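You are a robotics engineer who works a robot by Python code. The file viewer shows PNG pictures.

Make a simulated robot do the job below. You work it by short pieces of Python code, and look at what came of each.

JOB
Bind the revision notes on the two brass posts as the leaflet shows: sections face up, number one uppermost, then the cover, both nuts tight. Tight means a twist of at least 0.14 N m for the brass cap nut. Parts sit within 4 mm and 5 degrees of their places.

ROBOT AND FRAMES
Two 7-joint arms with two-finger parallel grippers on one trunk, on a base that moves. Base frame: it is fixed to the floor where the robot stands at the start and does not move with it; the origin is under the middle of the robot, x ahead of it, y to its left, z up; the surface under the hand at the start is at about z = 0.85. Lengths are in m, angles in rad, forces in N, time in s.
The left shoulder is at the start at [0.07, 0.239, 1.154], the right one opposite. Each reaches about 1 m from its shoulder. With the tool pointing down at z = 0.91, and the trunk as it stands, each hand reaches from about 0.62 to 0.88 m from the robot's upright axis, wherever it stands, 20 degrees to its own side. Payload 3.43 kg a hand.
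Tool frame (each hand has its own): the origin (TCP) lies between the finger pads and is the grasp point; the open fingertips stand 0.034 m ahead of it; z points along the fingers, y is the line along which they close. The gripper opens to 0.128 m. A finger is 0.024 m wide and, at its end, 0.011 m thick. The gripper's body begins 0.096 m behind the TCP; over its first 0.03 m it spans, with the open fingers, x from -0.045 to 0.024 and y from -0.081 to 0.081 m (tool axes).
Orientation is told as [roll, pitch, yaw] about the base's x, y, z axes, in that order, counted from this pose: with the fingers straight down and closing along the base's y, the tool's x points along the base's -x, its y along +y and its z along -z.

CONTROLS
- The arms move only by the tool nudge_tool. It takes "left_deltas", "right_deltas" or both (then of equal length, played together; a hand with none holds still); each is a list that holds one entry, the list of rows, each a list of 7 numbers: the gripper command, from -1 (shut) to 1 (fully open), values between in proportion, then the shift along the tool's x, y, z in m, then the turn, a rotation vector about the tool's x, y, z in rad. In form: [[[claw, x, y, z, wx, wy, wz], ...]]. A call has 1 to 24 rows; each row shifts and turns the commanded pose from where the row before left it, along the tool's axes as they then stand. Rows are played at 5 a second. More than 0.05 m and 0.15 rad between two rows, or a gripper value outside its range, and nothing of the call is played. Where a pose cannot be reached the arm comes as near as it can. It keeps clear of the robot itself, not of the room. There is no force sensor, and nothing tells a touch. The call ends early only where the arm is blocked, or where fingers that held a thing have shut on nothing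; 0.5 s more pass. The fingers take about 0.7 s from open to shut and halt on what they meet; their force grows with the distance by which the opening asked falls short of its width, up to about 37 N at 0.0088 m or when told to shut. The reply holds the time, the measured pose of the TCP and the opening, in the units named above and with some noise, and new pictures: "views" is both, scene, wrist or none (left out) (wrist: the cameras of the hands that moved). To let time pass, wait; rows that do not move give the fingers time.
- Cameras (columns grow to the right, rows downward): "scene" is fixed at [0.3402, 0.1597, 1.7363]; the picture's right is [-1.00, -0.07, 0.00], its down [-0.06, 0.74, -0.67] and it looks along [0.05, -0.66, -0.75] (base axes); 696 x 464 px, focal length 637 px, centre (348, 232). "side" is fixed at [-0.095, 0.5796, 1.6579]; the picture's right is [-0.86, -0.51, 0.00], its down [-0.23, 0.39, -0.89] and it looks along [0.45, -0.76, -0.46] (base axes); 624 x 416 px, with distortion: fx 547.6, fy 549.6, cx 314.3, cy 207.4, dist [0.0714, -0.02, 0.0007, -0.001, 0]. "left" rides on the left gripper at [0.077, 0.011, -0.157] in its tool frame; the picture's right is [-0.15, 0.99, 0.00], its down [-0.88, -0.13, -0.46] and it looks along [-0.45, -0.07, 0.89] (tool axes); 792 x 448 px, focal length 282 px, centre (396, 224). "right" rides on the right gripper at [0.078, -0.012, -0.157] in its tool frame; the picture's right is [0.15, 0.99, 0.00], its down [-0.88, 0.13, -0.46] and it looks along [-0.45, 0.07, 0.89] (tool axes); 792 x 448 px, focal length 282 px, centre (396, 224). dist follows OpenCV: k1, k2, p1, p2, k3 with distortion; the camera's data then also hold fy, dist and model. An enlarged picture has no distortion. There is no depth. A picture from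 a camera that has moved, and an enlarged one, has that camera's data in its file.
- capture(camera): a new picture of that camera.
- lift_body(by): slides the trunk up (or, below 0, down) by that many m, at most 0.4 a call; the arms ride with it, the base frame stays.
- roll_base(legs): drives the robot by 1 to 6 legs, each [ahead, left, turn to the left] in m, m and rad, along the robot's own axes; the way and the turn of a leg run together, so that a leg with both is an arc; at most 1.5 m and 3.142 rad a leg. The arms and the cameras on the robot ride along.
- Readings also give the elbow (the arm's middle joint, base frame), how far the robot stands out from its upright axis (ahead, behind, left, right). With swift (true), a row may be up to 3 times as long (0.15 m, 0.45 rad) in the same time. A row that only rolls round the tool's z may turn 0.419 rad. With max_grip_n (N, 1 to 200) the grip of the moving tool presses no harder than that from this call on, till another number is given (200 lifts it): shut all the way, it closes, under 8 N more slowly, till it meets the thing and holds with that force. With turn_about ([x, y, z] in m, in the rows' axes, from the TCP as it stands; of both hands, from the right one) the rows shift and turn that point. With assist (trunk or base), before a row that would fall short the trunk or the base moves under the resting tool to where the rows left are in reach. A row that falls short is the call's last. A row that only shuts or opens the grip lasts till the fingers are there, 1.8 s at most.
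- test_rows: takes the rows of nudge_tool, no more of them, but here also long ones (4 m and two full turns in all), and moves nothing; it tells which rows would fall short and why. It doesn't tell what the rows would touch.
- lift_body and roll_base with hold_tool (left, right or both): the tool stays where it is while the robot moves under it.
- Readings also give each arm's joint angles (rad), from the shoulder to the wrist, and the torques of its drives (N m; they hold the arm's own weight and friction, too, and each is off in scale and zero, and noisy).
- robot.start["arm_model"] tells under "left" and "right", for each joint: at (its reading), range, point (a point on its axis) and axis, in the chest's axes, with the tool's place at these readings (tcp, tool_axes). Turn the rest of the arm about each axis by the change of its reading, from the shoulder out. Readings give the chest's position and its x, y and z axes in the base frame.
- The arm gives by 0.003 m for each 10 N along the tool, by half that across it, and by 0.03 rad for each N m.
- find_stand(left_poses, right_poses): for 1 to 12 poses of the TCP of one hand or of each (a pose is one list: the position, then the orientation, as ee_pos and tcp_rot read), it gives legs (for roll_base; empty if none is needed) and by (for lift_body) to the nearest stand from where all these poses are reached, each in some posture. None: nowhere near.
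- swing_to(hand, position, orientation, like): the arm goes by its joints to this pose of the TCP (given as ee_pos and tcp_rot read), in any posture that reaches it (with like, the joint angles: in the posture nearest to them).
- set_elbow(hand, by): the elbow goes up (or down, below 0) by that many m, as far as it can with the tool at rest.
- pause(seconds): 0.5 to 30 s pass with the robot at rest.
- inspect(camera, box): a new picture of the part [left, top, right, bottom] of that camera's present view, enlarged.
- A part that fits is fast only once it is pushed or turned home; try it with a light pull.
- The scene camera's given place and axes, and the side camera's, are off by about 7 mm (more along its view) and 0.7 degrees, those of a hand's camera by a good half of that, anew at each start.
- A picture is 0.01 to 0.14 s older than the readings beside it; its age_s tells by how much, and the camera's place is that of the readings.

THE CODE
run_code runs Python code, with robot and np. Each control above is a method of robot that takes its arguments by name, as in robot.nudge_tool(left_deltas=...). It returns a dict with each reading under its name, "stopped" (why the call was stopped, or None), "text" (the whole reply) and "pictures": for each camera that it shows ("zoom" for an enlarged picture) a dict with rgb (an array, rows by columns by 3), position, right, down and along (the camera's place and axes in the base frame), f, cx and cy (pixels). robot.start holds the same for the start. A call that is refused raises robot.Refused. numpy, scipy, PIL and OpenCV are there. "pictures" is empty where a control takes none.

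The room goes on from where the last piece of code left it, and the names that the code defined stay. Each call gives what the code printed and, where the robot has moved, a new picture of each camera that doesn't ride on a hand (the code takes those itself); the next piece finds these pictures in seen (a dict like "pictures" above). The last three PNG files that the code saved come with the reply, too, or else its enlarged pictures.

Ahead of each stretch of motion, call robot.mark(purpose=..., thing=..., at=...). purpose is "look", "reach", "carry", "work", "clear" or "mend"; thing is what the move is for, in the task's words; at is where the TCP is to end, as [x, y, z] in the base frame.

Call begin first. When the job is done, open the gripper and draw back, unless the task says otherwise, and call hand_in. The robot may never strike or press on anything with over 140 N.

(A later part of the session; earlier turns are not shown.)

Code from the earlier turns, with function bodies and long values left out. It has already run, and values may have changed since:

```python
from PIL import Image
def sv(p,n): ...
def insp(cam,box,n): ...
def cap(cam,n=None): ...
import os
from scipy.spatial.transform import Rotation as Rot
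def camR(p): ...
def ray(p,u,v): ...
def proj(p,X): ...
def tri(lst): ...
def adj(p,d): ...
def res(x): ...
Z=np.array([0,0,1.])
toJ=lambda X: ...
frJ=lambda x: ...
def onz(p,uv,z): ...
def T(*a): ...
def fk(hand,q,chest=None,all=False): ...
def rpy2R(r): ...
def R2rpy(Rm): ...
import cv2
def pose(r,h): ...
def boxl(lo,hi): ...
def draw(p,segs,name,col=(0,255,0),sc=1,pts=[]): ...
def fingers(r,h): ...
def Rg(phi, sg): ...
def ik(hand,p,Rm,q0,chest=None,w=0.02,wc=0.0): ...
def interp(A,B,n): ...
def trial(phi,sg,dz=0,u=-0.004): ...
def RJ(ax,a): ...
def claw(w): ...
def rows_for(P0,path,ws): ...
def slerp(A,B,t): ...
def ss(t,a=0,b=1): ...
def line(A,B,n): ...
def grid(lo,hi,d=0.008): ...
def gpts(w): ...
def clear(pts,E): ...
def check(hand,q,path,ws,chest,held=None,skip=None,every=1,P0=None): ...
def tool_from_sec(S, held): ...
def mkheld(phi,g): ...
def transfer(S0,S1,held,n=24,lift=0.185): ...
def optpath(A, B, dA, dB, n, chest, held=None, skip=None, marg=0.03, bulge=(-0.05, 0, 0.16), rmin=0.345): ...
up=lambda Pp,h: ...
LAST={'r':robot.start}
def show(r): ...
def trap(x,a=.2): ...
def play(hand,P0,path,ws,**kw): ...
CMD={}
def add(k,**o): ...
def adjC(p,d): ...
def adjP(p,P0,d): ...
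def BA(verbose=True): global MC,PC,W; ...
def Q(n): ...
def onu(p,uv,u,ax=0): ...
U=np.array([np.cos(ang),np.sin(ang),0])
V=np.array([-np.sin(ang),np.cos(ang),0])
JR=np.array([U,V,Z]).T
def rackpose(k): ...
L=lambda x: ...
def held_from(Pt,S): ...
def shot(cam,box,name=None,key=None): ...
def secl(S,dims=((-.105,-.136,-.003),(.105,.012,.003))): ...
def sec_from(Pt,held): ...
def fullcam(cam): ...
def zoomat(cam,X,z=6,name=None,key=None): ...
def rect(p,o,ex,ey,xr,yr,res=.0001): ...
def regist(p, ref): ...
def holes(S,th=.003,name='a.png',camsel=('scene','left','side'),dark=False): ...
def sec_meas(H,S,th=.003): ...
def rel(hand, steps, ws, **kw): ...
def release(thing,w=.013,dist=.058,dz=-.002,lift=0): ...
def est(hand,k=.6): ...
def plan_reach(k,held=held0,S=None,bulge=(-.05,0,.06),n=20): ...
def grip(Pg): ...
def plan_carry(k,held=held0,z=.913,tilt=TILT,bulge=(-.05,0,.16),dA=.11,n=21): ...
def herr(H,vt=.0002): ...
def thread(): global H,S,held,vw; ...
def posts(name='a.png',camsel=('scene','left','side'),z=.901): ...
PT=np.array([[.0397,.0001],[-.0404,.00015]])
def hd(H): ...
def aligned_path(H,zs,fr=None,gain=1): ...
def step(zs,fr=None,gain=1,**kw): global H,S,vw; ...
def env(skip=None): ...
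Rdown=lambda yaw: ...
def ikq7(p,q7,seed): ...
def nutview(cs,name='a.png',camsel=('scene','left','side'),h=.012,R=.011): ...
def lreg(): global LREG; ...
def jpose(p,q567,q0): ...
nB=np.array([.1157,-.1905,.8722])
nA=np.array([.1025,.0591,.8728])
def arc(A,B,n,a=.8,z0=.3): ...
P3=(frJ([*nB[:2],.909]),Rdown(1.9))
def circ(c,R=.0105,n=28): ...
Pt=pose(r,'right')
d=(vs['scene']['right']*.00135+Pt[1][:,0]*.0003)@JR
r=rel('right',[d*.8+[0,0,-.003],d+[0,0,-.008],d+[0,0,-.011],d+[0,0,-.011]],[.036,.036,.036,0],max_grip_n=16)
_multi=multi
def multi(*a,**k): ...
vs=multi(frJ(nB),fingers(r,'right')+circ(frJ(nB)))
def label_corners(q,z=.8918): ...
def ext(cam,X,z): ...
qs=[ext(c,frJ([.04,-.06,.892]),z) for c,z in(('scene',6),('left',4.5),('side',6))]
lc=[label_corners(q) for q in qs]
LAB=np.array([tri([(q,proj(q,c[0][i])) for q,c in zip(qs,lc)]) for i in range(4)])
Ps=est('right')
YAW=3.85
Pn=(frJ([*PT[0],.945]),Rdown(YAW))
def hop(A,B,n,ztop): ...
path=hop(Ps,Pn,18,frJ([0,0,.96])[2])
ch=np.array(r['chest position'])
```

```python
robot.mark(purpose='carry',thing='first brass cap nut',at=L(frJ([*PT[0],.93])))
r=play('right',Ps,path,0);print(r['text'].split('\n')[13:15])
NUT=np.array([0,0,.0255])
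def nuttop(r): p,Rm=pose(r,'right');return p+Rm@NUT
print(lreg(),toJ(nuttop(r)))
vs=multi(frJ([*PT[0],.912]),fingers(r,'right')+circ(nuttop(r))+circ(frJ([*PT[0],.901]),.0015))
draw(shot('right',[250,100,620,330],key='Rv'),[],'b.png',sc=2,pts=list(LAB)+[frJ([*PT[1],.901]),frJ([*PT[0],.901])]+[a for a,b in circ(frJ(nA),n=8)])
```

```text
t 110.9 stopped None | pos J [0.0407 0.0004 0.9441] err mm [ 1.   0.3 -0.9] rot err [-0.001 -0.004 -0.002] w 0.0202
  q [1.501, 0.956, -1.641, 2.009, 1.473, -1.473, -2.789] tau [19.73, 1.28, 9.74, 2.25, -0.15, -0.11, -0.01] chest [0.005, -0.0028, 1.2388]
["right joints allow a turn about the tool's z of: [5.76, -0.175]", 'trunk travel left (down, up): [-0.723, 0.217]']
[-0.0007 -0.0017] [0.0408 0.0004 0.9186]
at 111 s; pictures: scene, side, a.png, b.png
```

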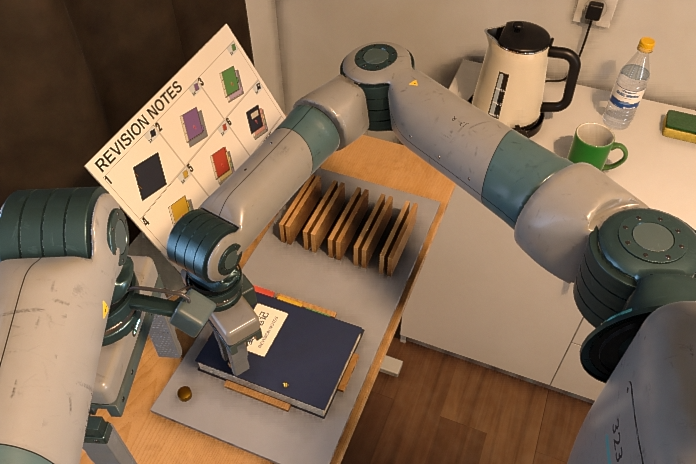

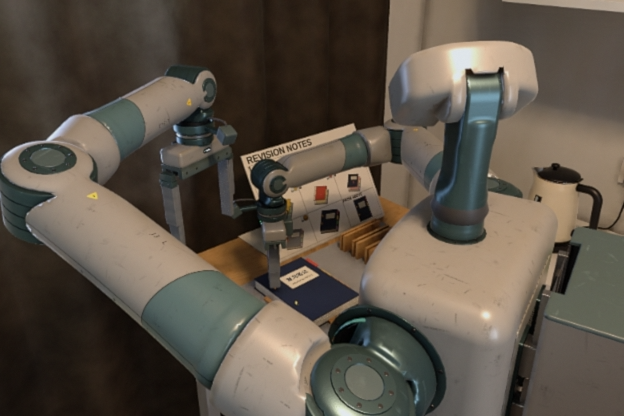

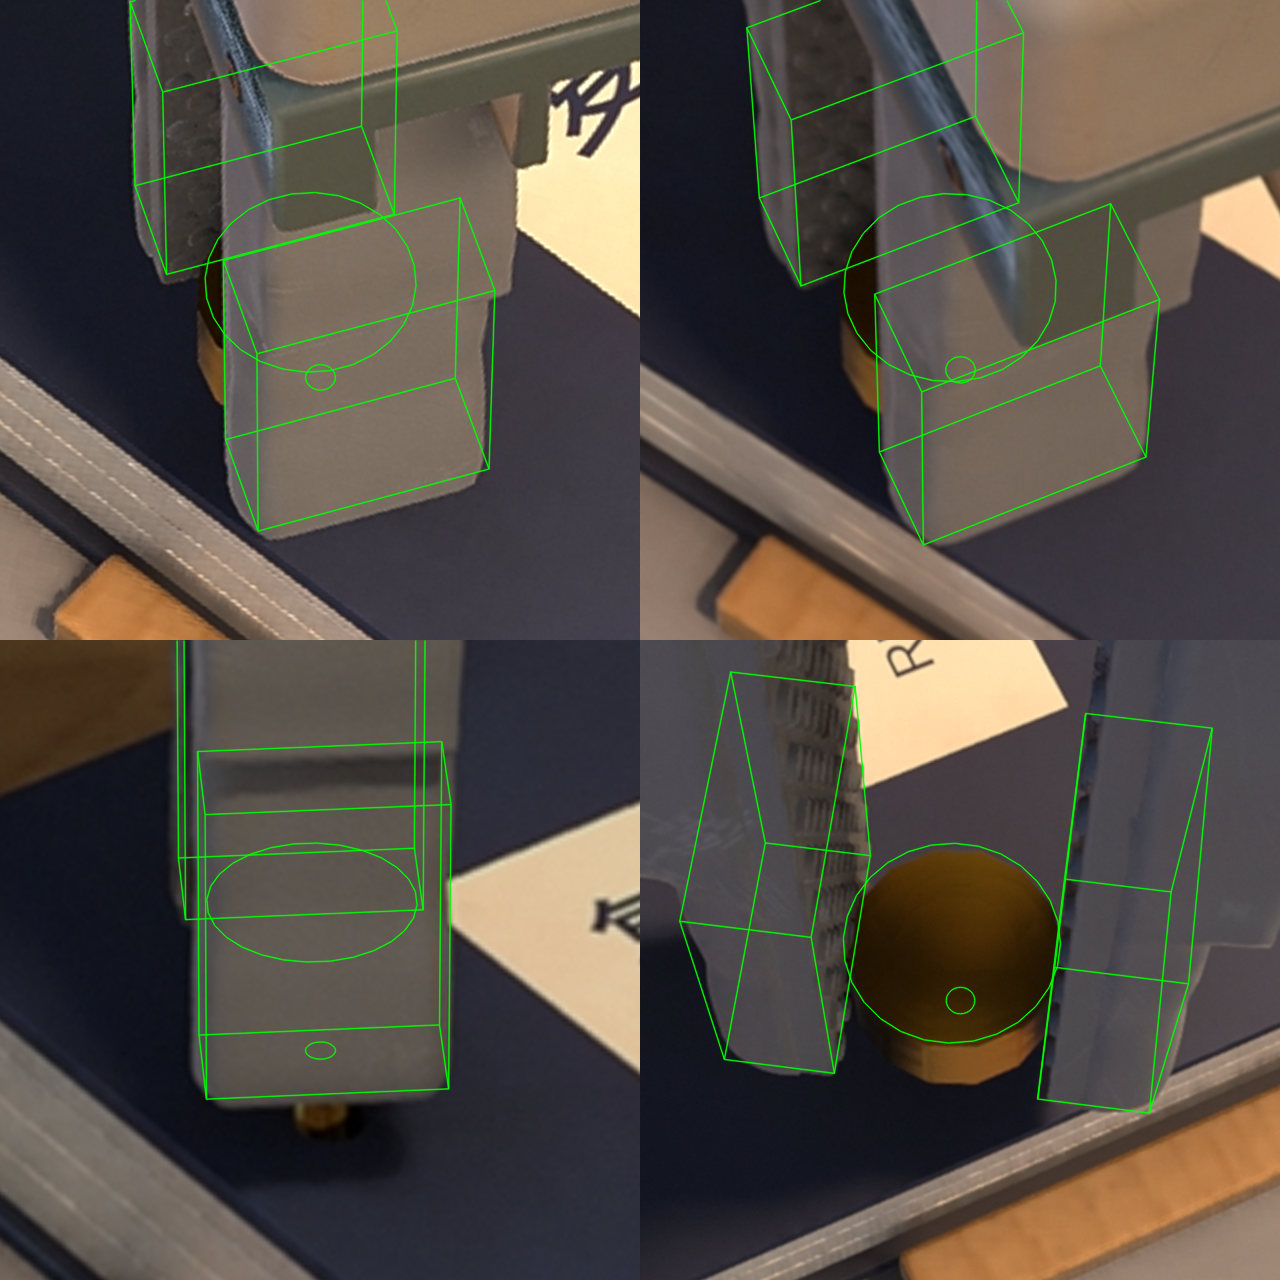

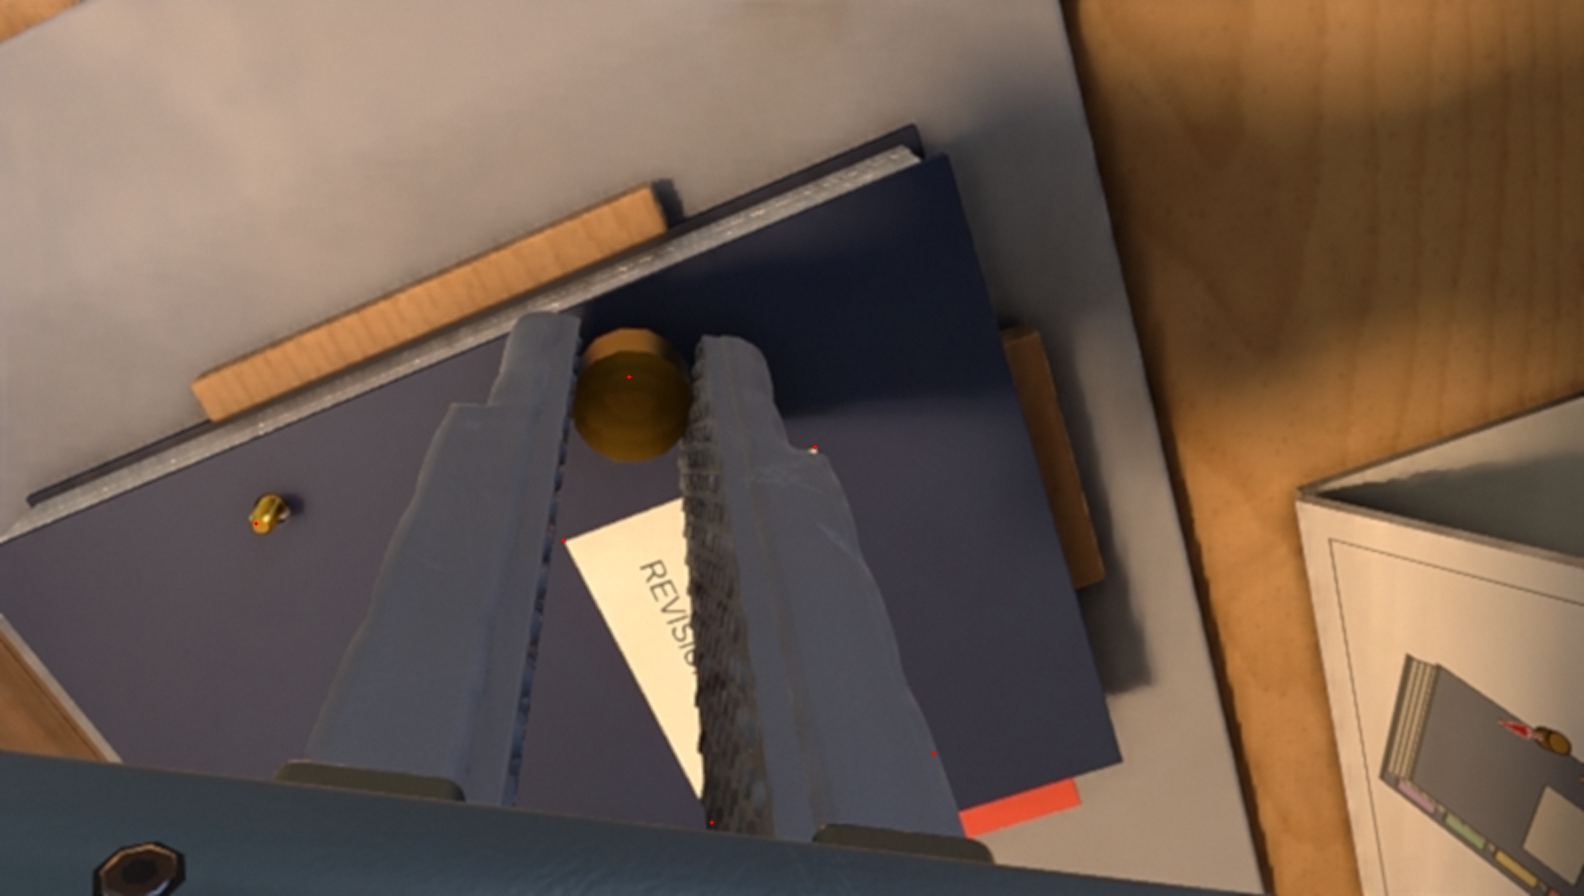

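```python
NUT=np.array([.0006,0,.0255])
r=rel('right',[(-.0009,-.0005,-.002),(-.0012,-.0007,-.005)],0)
print(lreg(),toJ(nuttop(r)))
zt=toJ(nuttop(r))[2]
vs=multi(frJ([*PT[0],.906]),circ(frJ([*PT[0],zt]))+circ(frJ([*PT[0],zt-.0105]))+[(LAB[0],LAB[1]),(LAB[1],LAB[3])],half=.04)
```

```text
t 111.7 stopped None | pos J [0.0379 0.0007 0.9391] err mm [-1.5  1.   0. ] rot err [0.001 0.001 0.   ] w 0.0202
  q [1.492, 0.958, -1.644, 2.012, 1.464, -1.466, -2.786] tau [19.3, 2.2, 9.24, 2.37, -0.14, 0.0, 0.1] chest [0.0051, -0.0028, 1.2388]
[-0.0007 -0.0018] [0.0383 0.0012 0.9136]
at 112 s; pictures: scene, side, a.png
```

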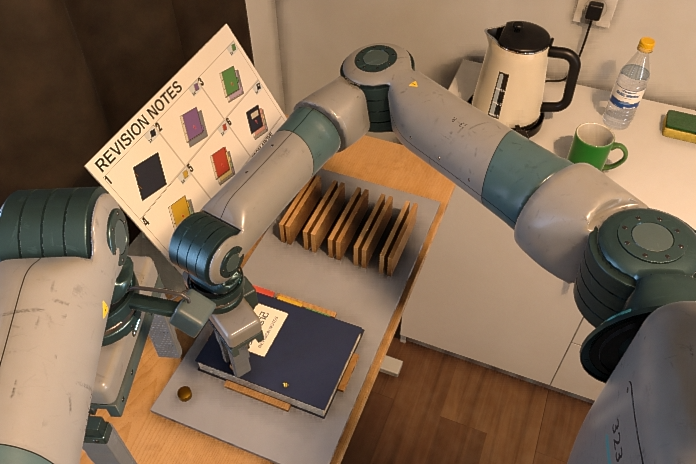

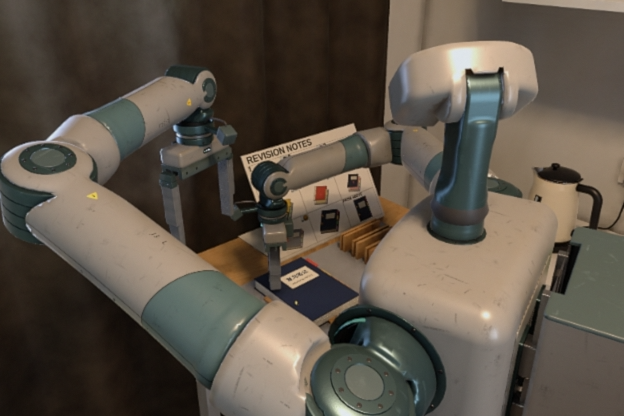

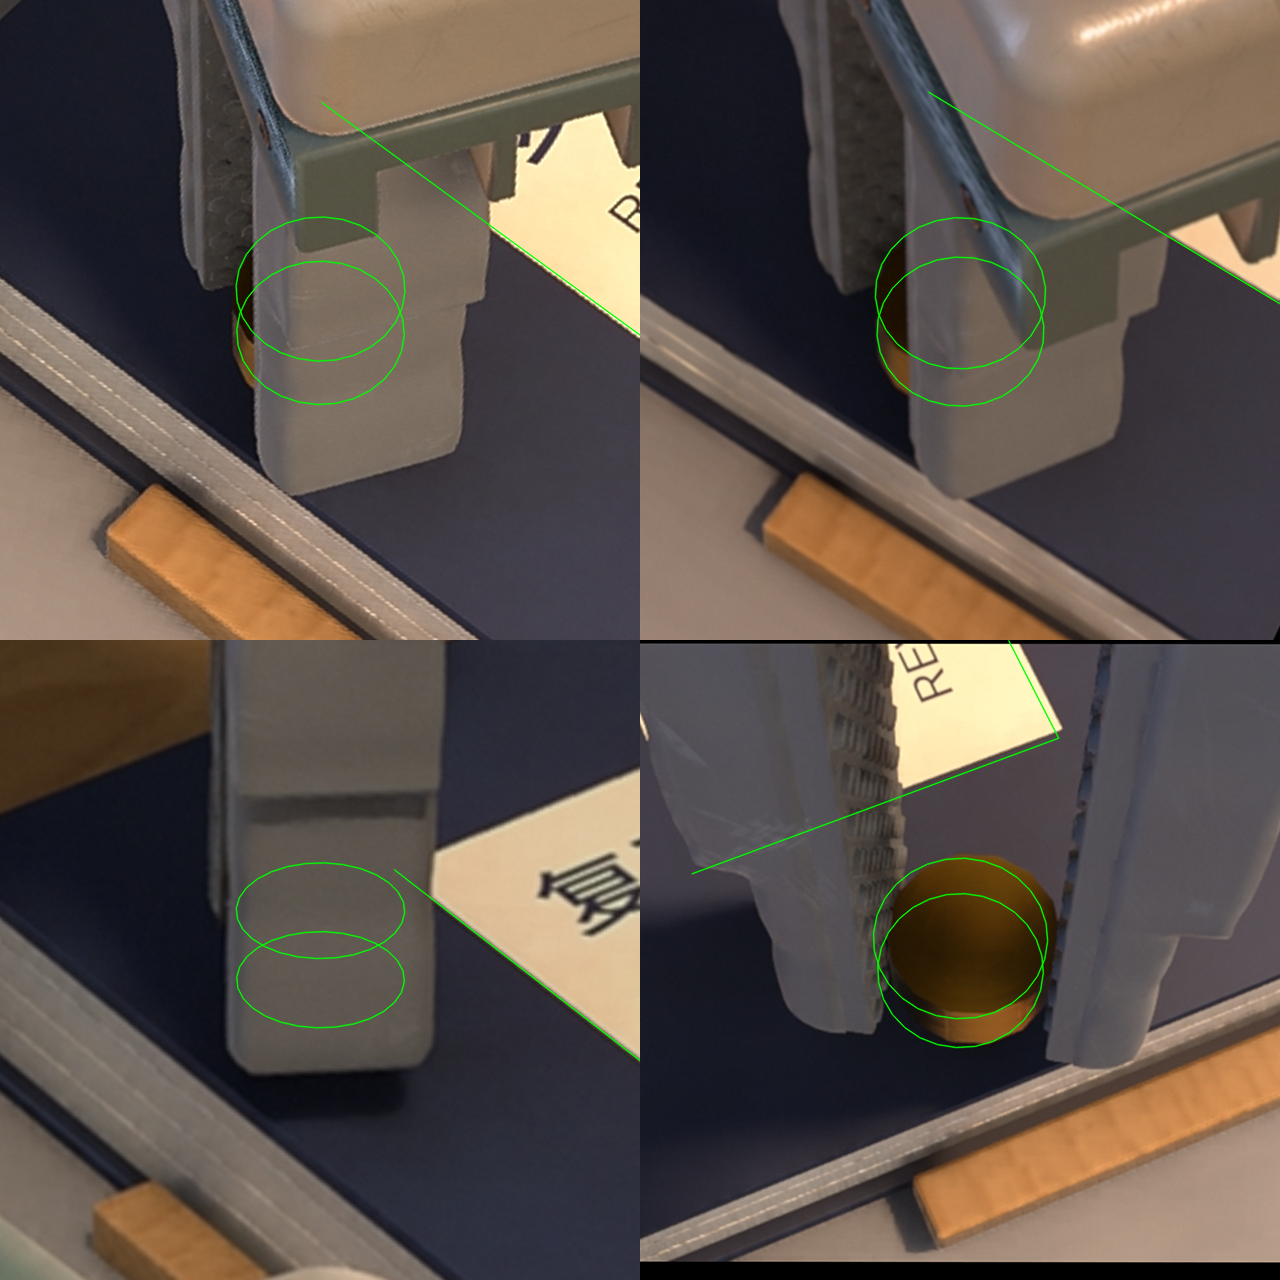

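```python
v=vs['right'];dn=v['down'].copy();dn[2]=0;dn/=np.linalg.norm(dn)
d=-(v['right']*.0009+dn*.0003)@JR*.7;print(d)
def track(a,b,box,srch=90):
    x0,y0,x1,y1=box;g=lambda im:cv2.GaussianBlur(cv2.cvtColor(im,cv2.COLOR_RGB2GRAY).astype(np.float32),(0,0),1)
    A=g(a)[y0:y1,x0:x1];X0,Y0=max(x0-srch,0),max(y0-srch,0);B=g(b)[Y0:y1+srch,X0:x1+srch]
    m=cv2.matchTemplate(B,A,cv2.TM_CCOEFF_NORMED);iy,ix=np.unravel_index(m.argmax(),m.shape);return np.array([X0+ix-x0,Y0+iy-y0]),round(float(m.max()),2)
def look(i=0,name='a.png'):
    r=LAST['r'];zt=toJ(nuttop(r))[2]
    return multi(frJ([*PT[i],.906]),circ(frJ([*PT[i],zt]))+circ(frJ([*PT[i],zt-.0105]))+[(LAB[0],LAB[1]),(LAB[1],LAB[3])],half=.04,name=name)
v0=vs
r=rel('right',[d+[0,0,-.001],d+[0,0,-.003],d+[0,0,-.005]],0)
vs=look();t,m=track(v0['side']['rgb'],vs['side']['rgb'],(225,390,445,445));print('side',t*.125,'dz',t[1]*.125/vs['side']['down'][2],m)
```

```text
[ 0.0005 -0.0004  0.    ]
t 112.8 stopped None | pos J [ 0.0388 -0.0008  0.9356] err mm [ 0.4 -1.1  1.5] rot err [-0.001 -0.001 -0.   ] w 0.0202
  q [1.485, 0.958, -1.646, 2.011, 1.456, -1.461, -2.787] tau [19.03, 1.56, 9.04, 2.46, -0.11, -0.04, 0.03] chest [0.005, -0.0027, 1.2388]
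side [0.875 3.375] dz -4.114807692526823 0.99
at 113 s; pictures: scene, side, a.png
```

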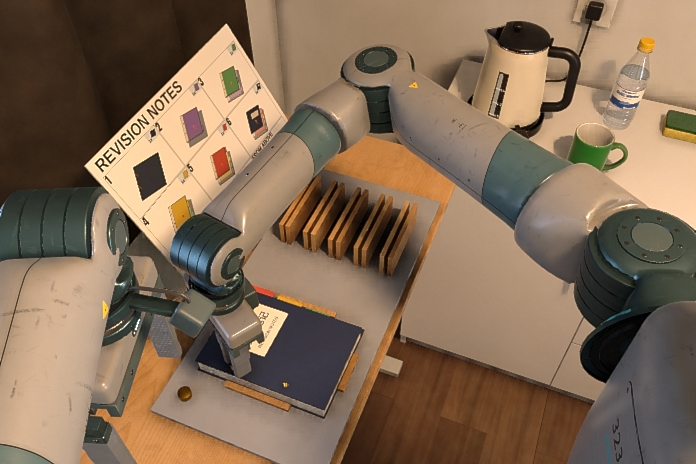

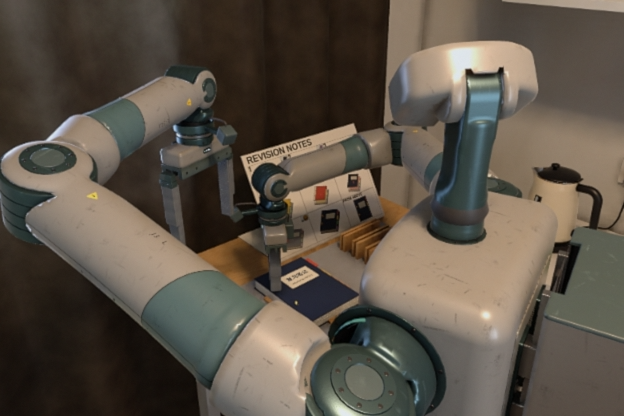

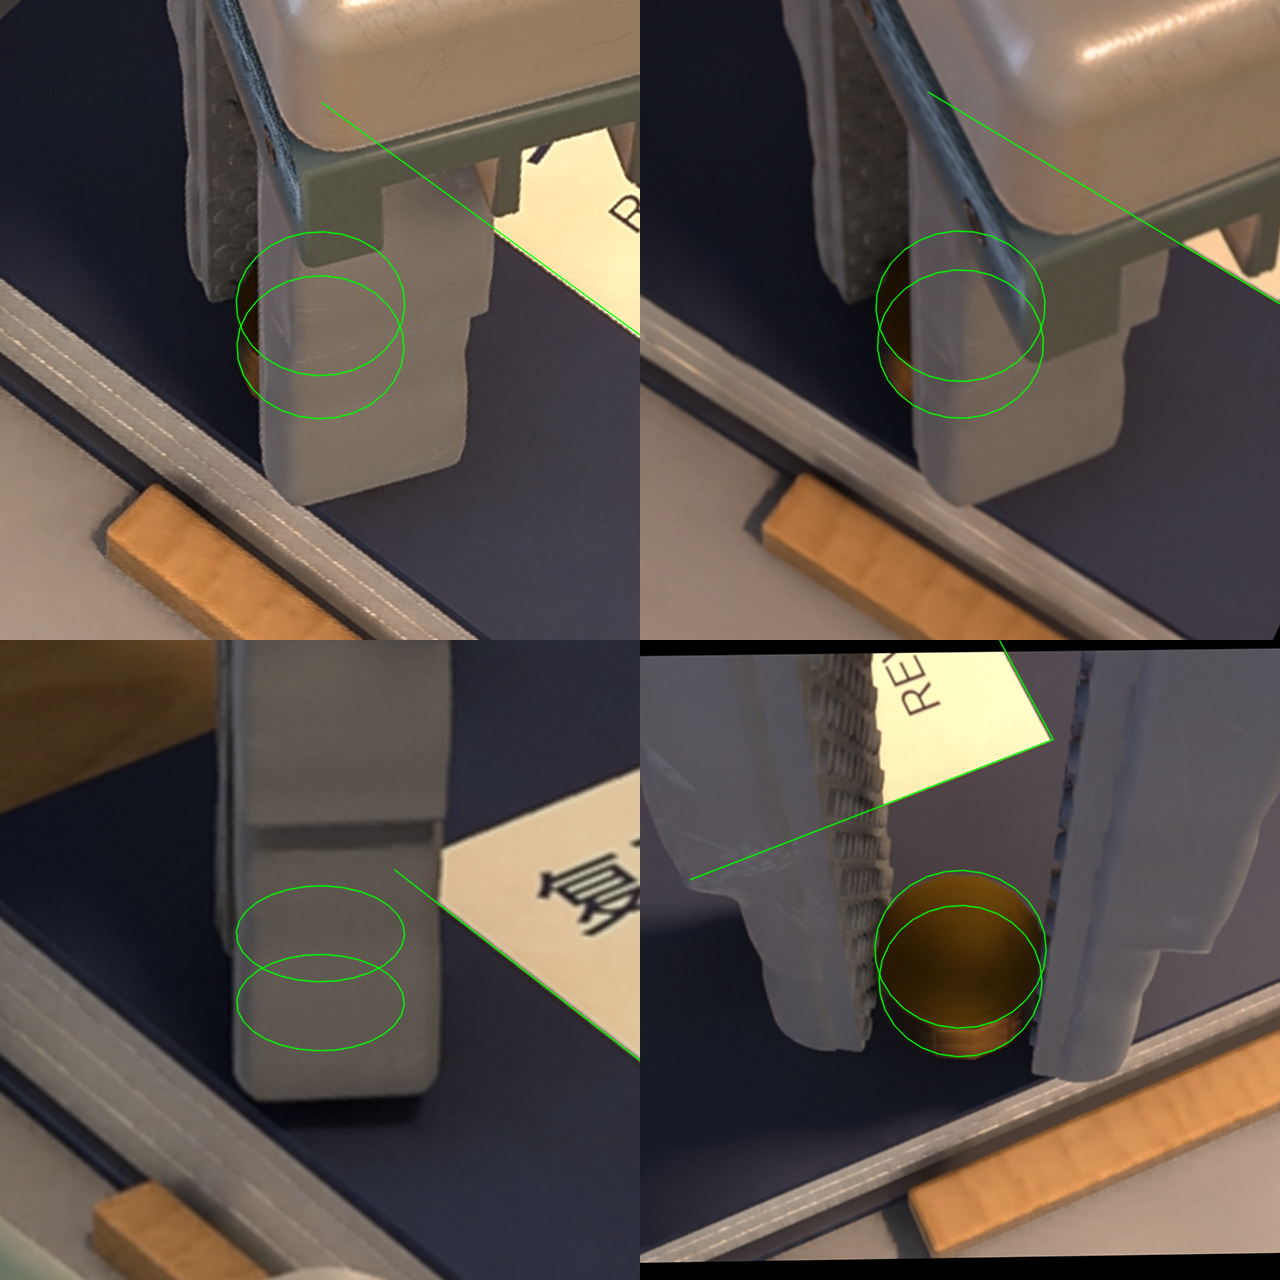

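```python
def down(dz,box,i=0):
    global vs,r
    v0=vs;r=rel('right',[(0,0,-dz/2),(0,0,-dz)],0);vs=look(i);t,m=track(v0['side']['rgb'],vs['side']['rgb'],box);z=t[1]*.125/vs['side']['down'][2];print('side',t*.125,'dz',z,m);return z
z=down(.003,(230,415,450,470))
```

```text
t 113.5 stopped None | pos J [ 0.039  -0.0001  0.931 ] err mm [ 0.2  0.7 -1.6] rot err [-0.001  0.002  0.   ] w 0.0202
  q [1.478, 0.956, -1.648, 2.005, 1.452, -1.456, -2.791] tau [20.78, 1.59, 9.92, 1.73, -0.38, -0.06, 0.06] chest [0.005, -0.0028, 1.2387]
side [0.125 2.625] dz -3.200405983076418 0.86
at 114 s; pictures: scene, side, a.png
```

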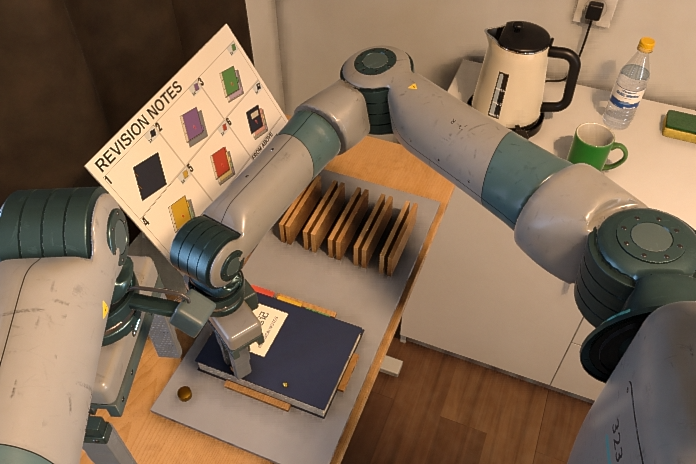

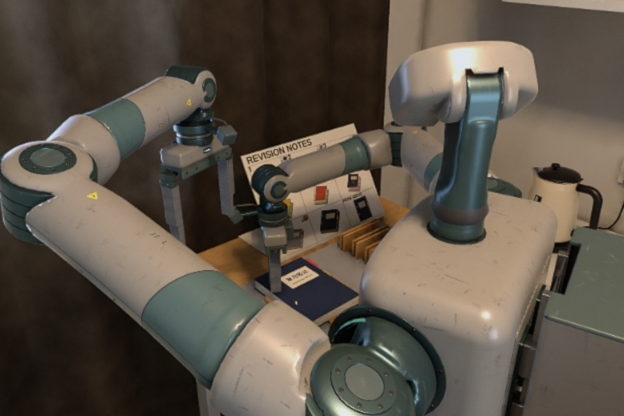

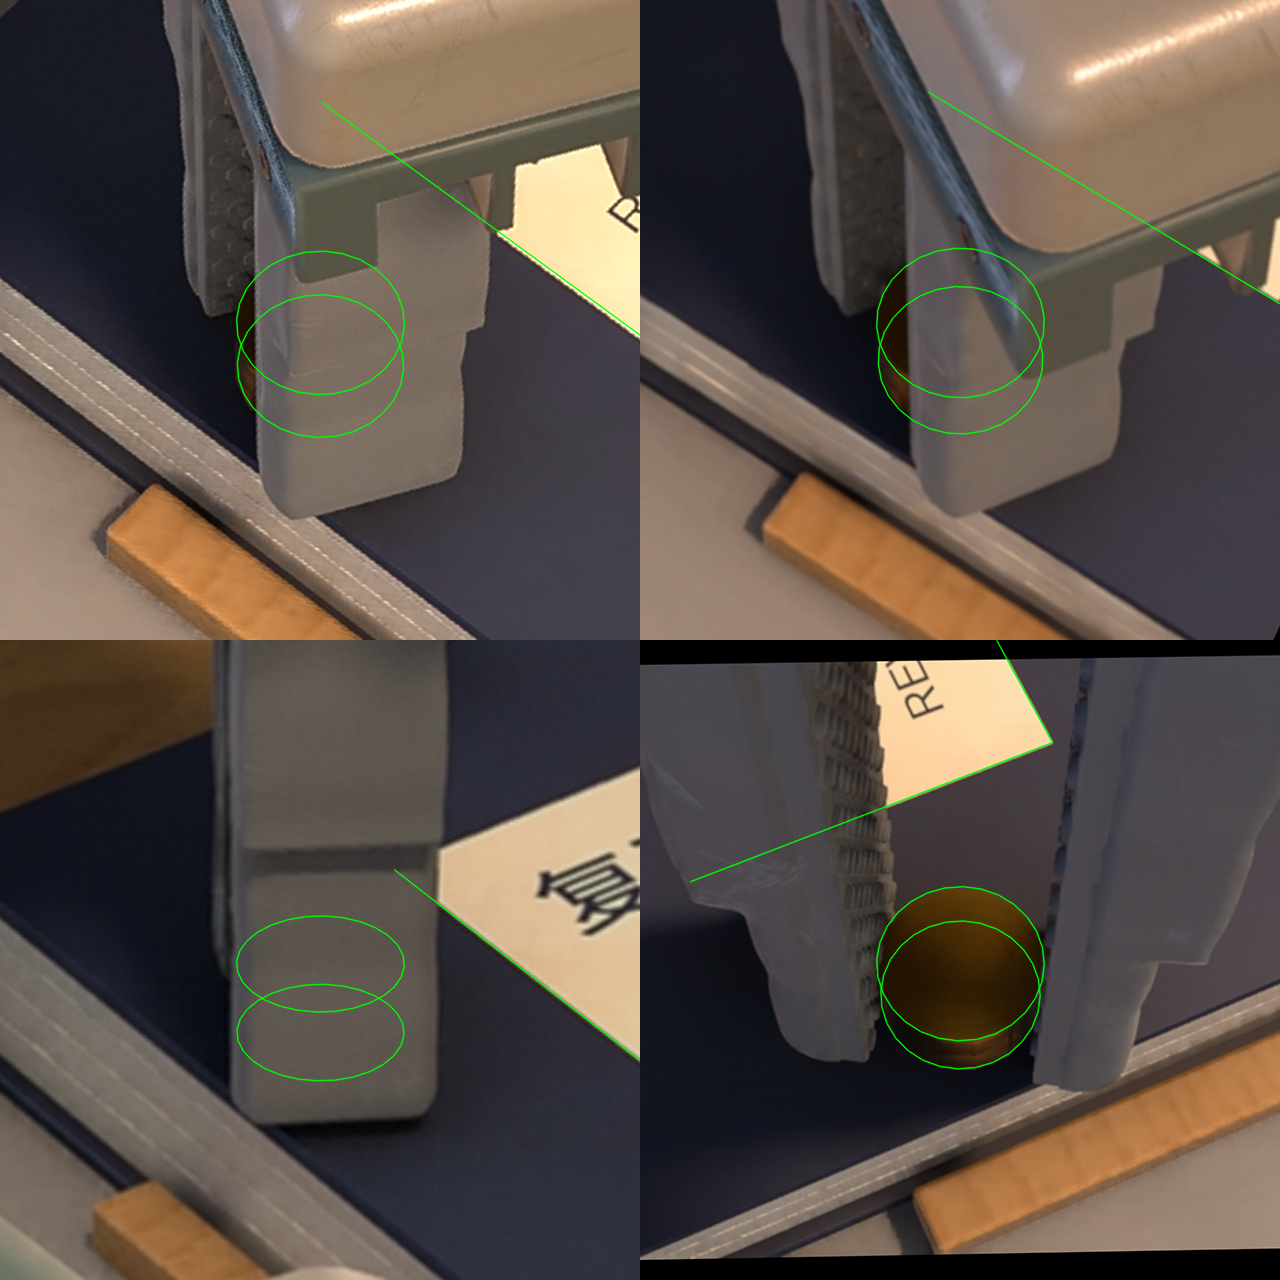

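```python
z=down(.0025,(235,185,425,255))
```

```text
t 114.0 stopped None | pos J [ 0.039  -0.0001  0.931 ] err mm [0.  0.  2.5] rot err [ 0.002 -0.001  0.   ] w 0.0202
  q [1.478, 0.956, -1.648, 2.005, 1.45, -1.456, -2.791] tau [18.37, 2.34, 8.95, 2.3, -0.25, 0.16, 0.0] chest [0.0048, -0.0027, 1.2388]
side [0.125 0.   ] dz -0.0 1.0
at 114 s; pictures: scene, side, a.png
```

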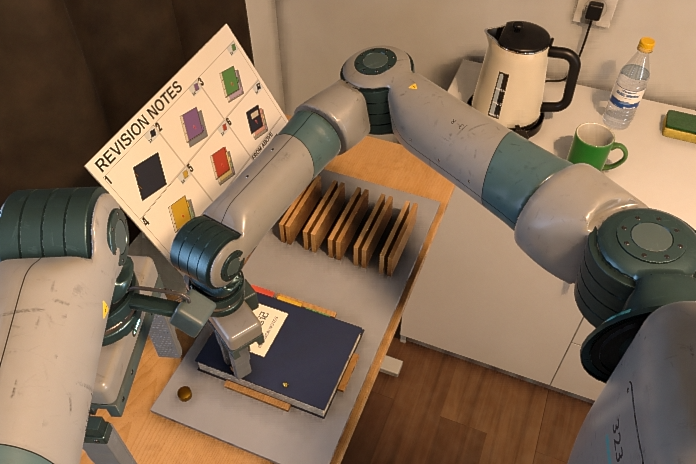

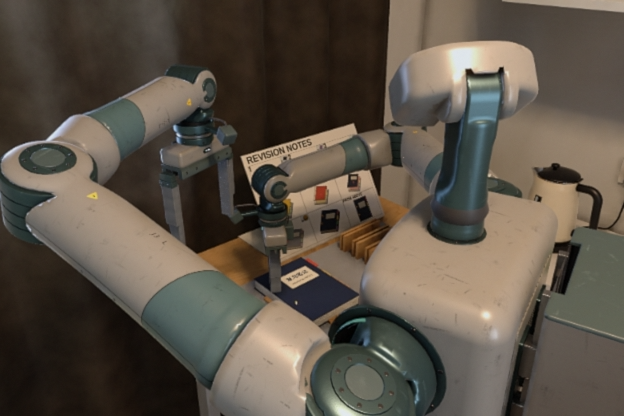

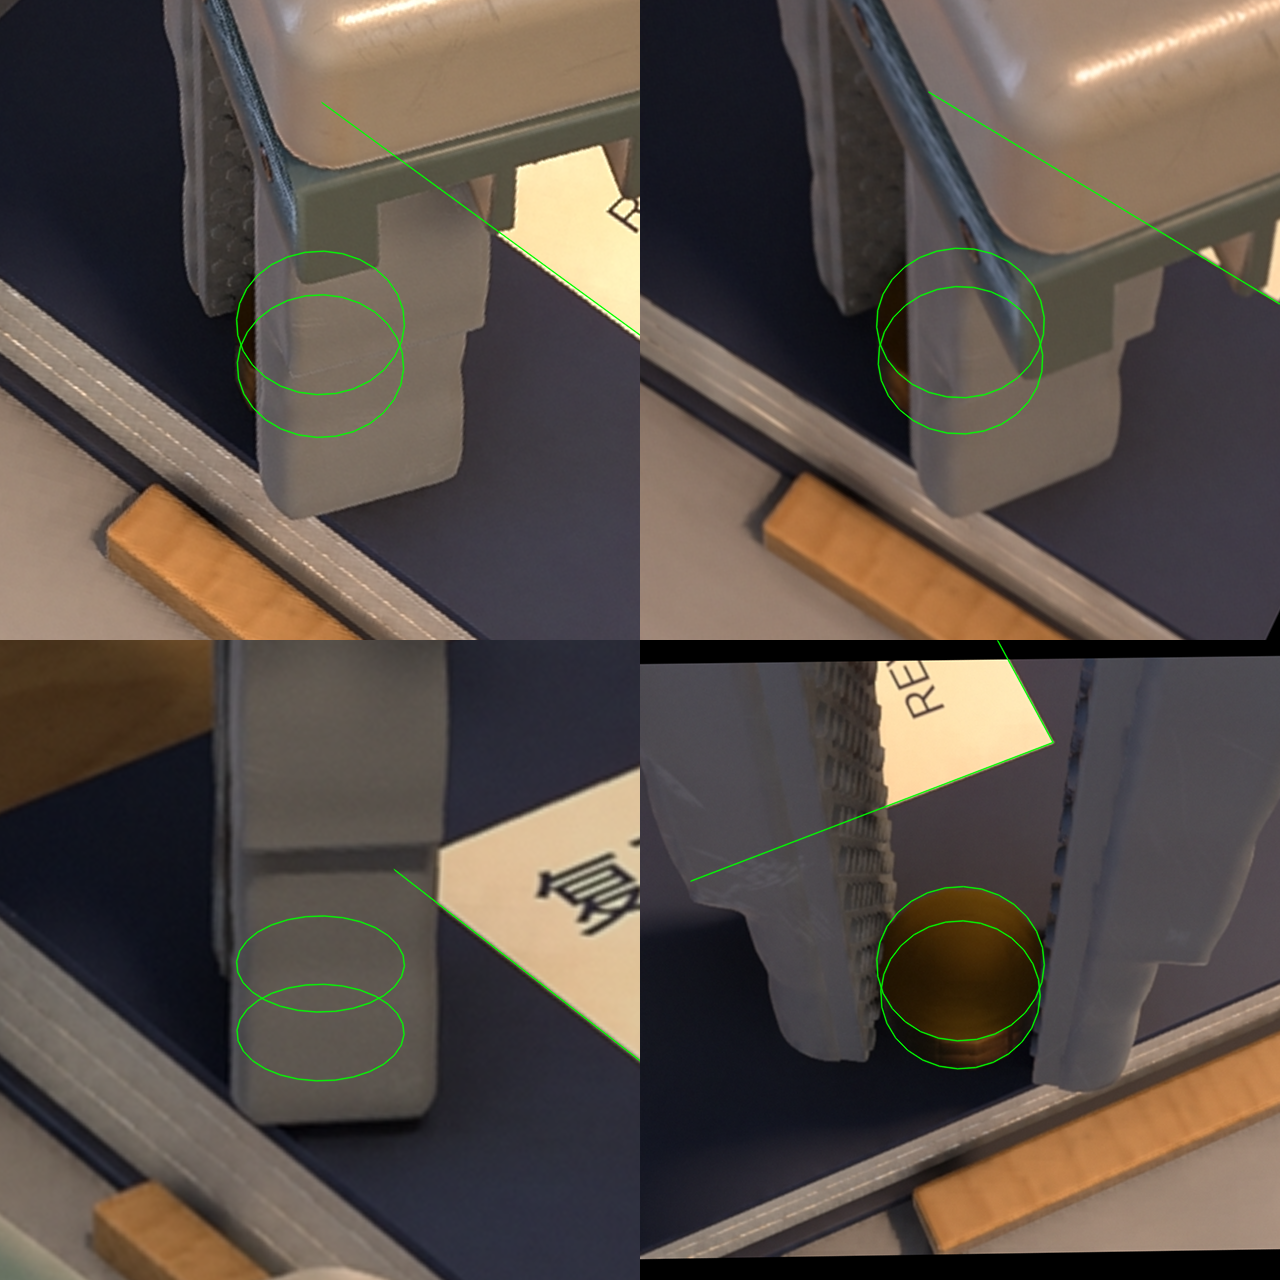

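```python
def nutpic():
    p=robot.inspect(camera='right',box=[330,160,462,235])['pictures']['zoom'];im=np.asarray(p['rgb']).astype(np.float32)[60:320,255:515]
    im=(np.clip(im/255,0,1)**.55*255).astype(np.uint8);return cv2.resize(im,None,fx=2,fy=2,interpolation=cv2.INTER_CUBIC)
def turn(angs,dz=0,w=0,**kw):
    r0=LAST['r'];rows=[[claw(w),0,0,dz*a/sum(angs),0,0,a] for a in angs]
    r=robot.nudge_tool(right_deltas=[rows],**kw);LAST['r']=r;CMD.pop('right',None)
    p,Rm=pose(r,'right');dq=r['right_joint angles'][6]-r0['right_joint angles'][6]
    dy=(r0['right_tcp_rot'][2]-r['right_tcp_rot'][2]-sum(angs)+np.pi)%(2*np.pi)-np.pi
    print('t',r['time_s'],r['stopped'],'pos',toJ(p),'rot',r['right_tcp_rot'],'yaw err',round(dy,3),'q7',r['right_joint angles'][6],'w',r['right_width'],'tau',r['right_joint torques']);return r
pics=[nutpic()]
try: r=turn([.2,.35,.4,.4,.4],dz=.0005)
except robot.Refused as e: print(e);r=turn([.2,.35,.4,.4,.4])
pics.append(nutpic());Image.fromarray(np.hstack(pics)).save('b.png');vs=look()
```

```text
t 115.6 None pos [ 0.0398 -0.0002  0.9307] rot [-0.001, 0.001, 2.102] yaw err -0.004 q7 -1.052 w 0.0202 tau [17.0, 4.41, 7.97, 1.82, -0.33, -0.37, 0.05]
at 116 s; pictures: scene, side, b.png, a.png
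```

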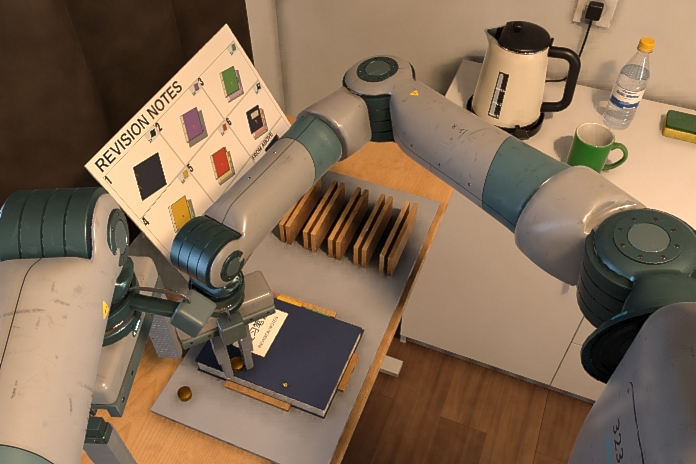

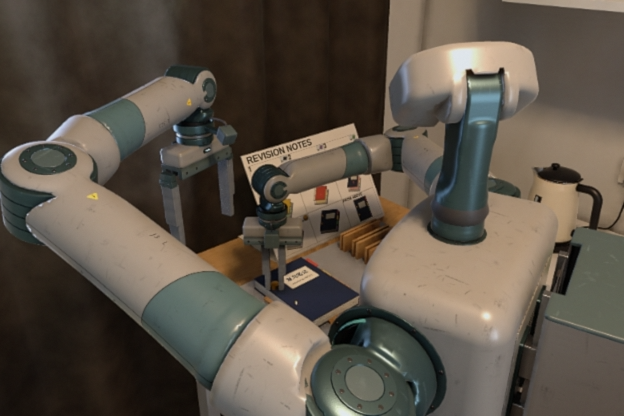

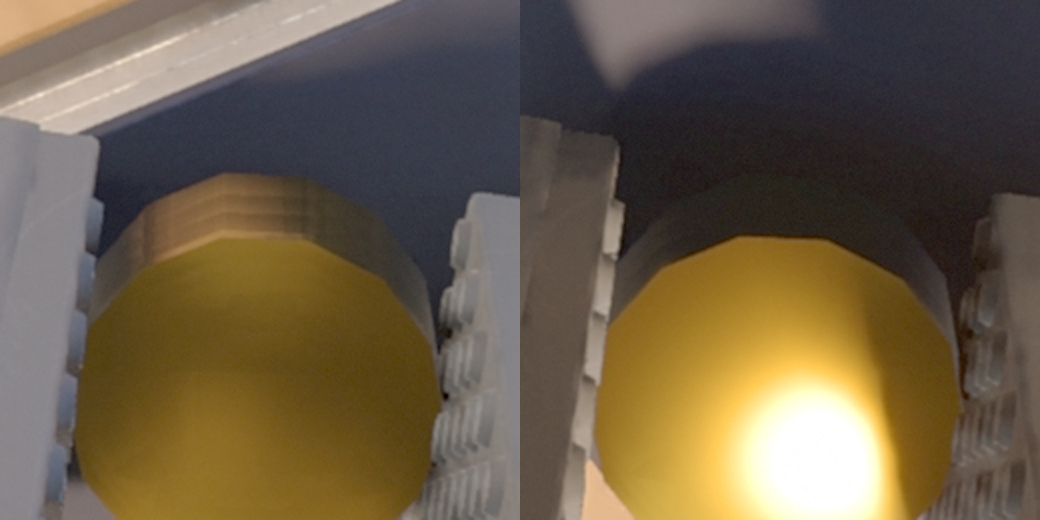

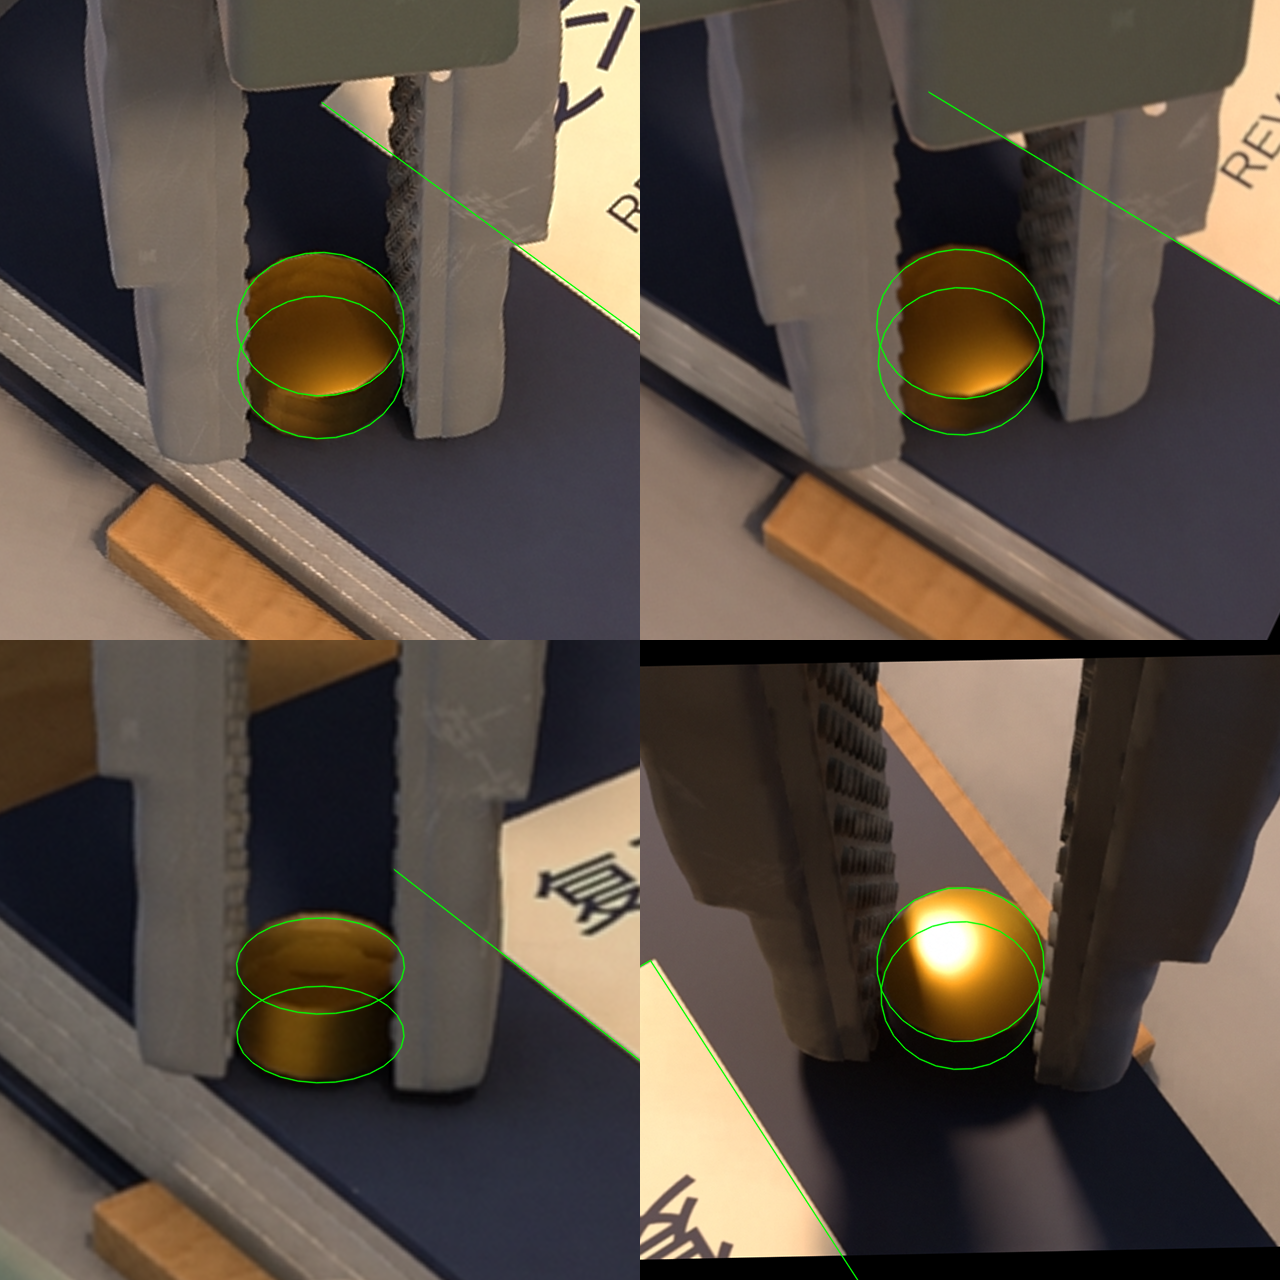

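```python
r=turn([.3,.4,.4,.4,.3],dz=.0003);pics=[nutpic()]
if abs(r['right_joint torques'][6])<.17:
    r=turn([.3,.4,.3],dz=.0002);pics.append(nutpic())
Image.fromarray(np.hstack(pics)).save('b.png');vs=look()
```

```text
t 117.2 None pos [0.041  0.0001 0.9293] rot [-0.005, -0.008, 0.302] yaw err 0.0 q7 0.747 w 0.0202 tau [15.89, 3.44, 7.42, 3.21, 0.36, -0.28, 0.04]
t 118.4 None pos [ 0.0409 -0.0004  0.9291] rot [0.001, -0.009, -0.697] yaw err -0.001 q7 1.742 w 0.0202 tau [16.76, 4.06, 6.86, 3.23, 0.36, -0.02, 0.11]
at 118 s; pictures: scene, side, b.png, a.png
```

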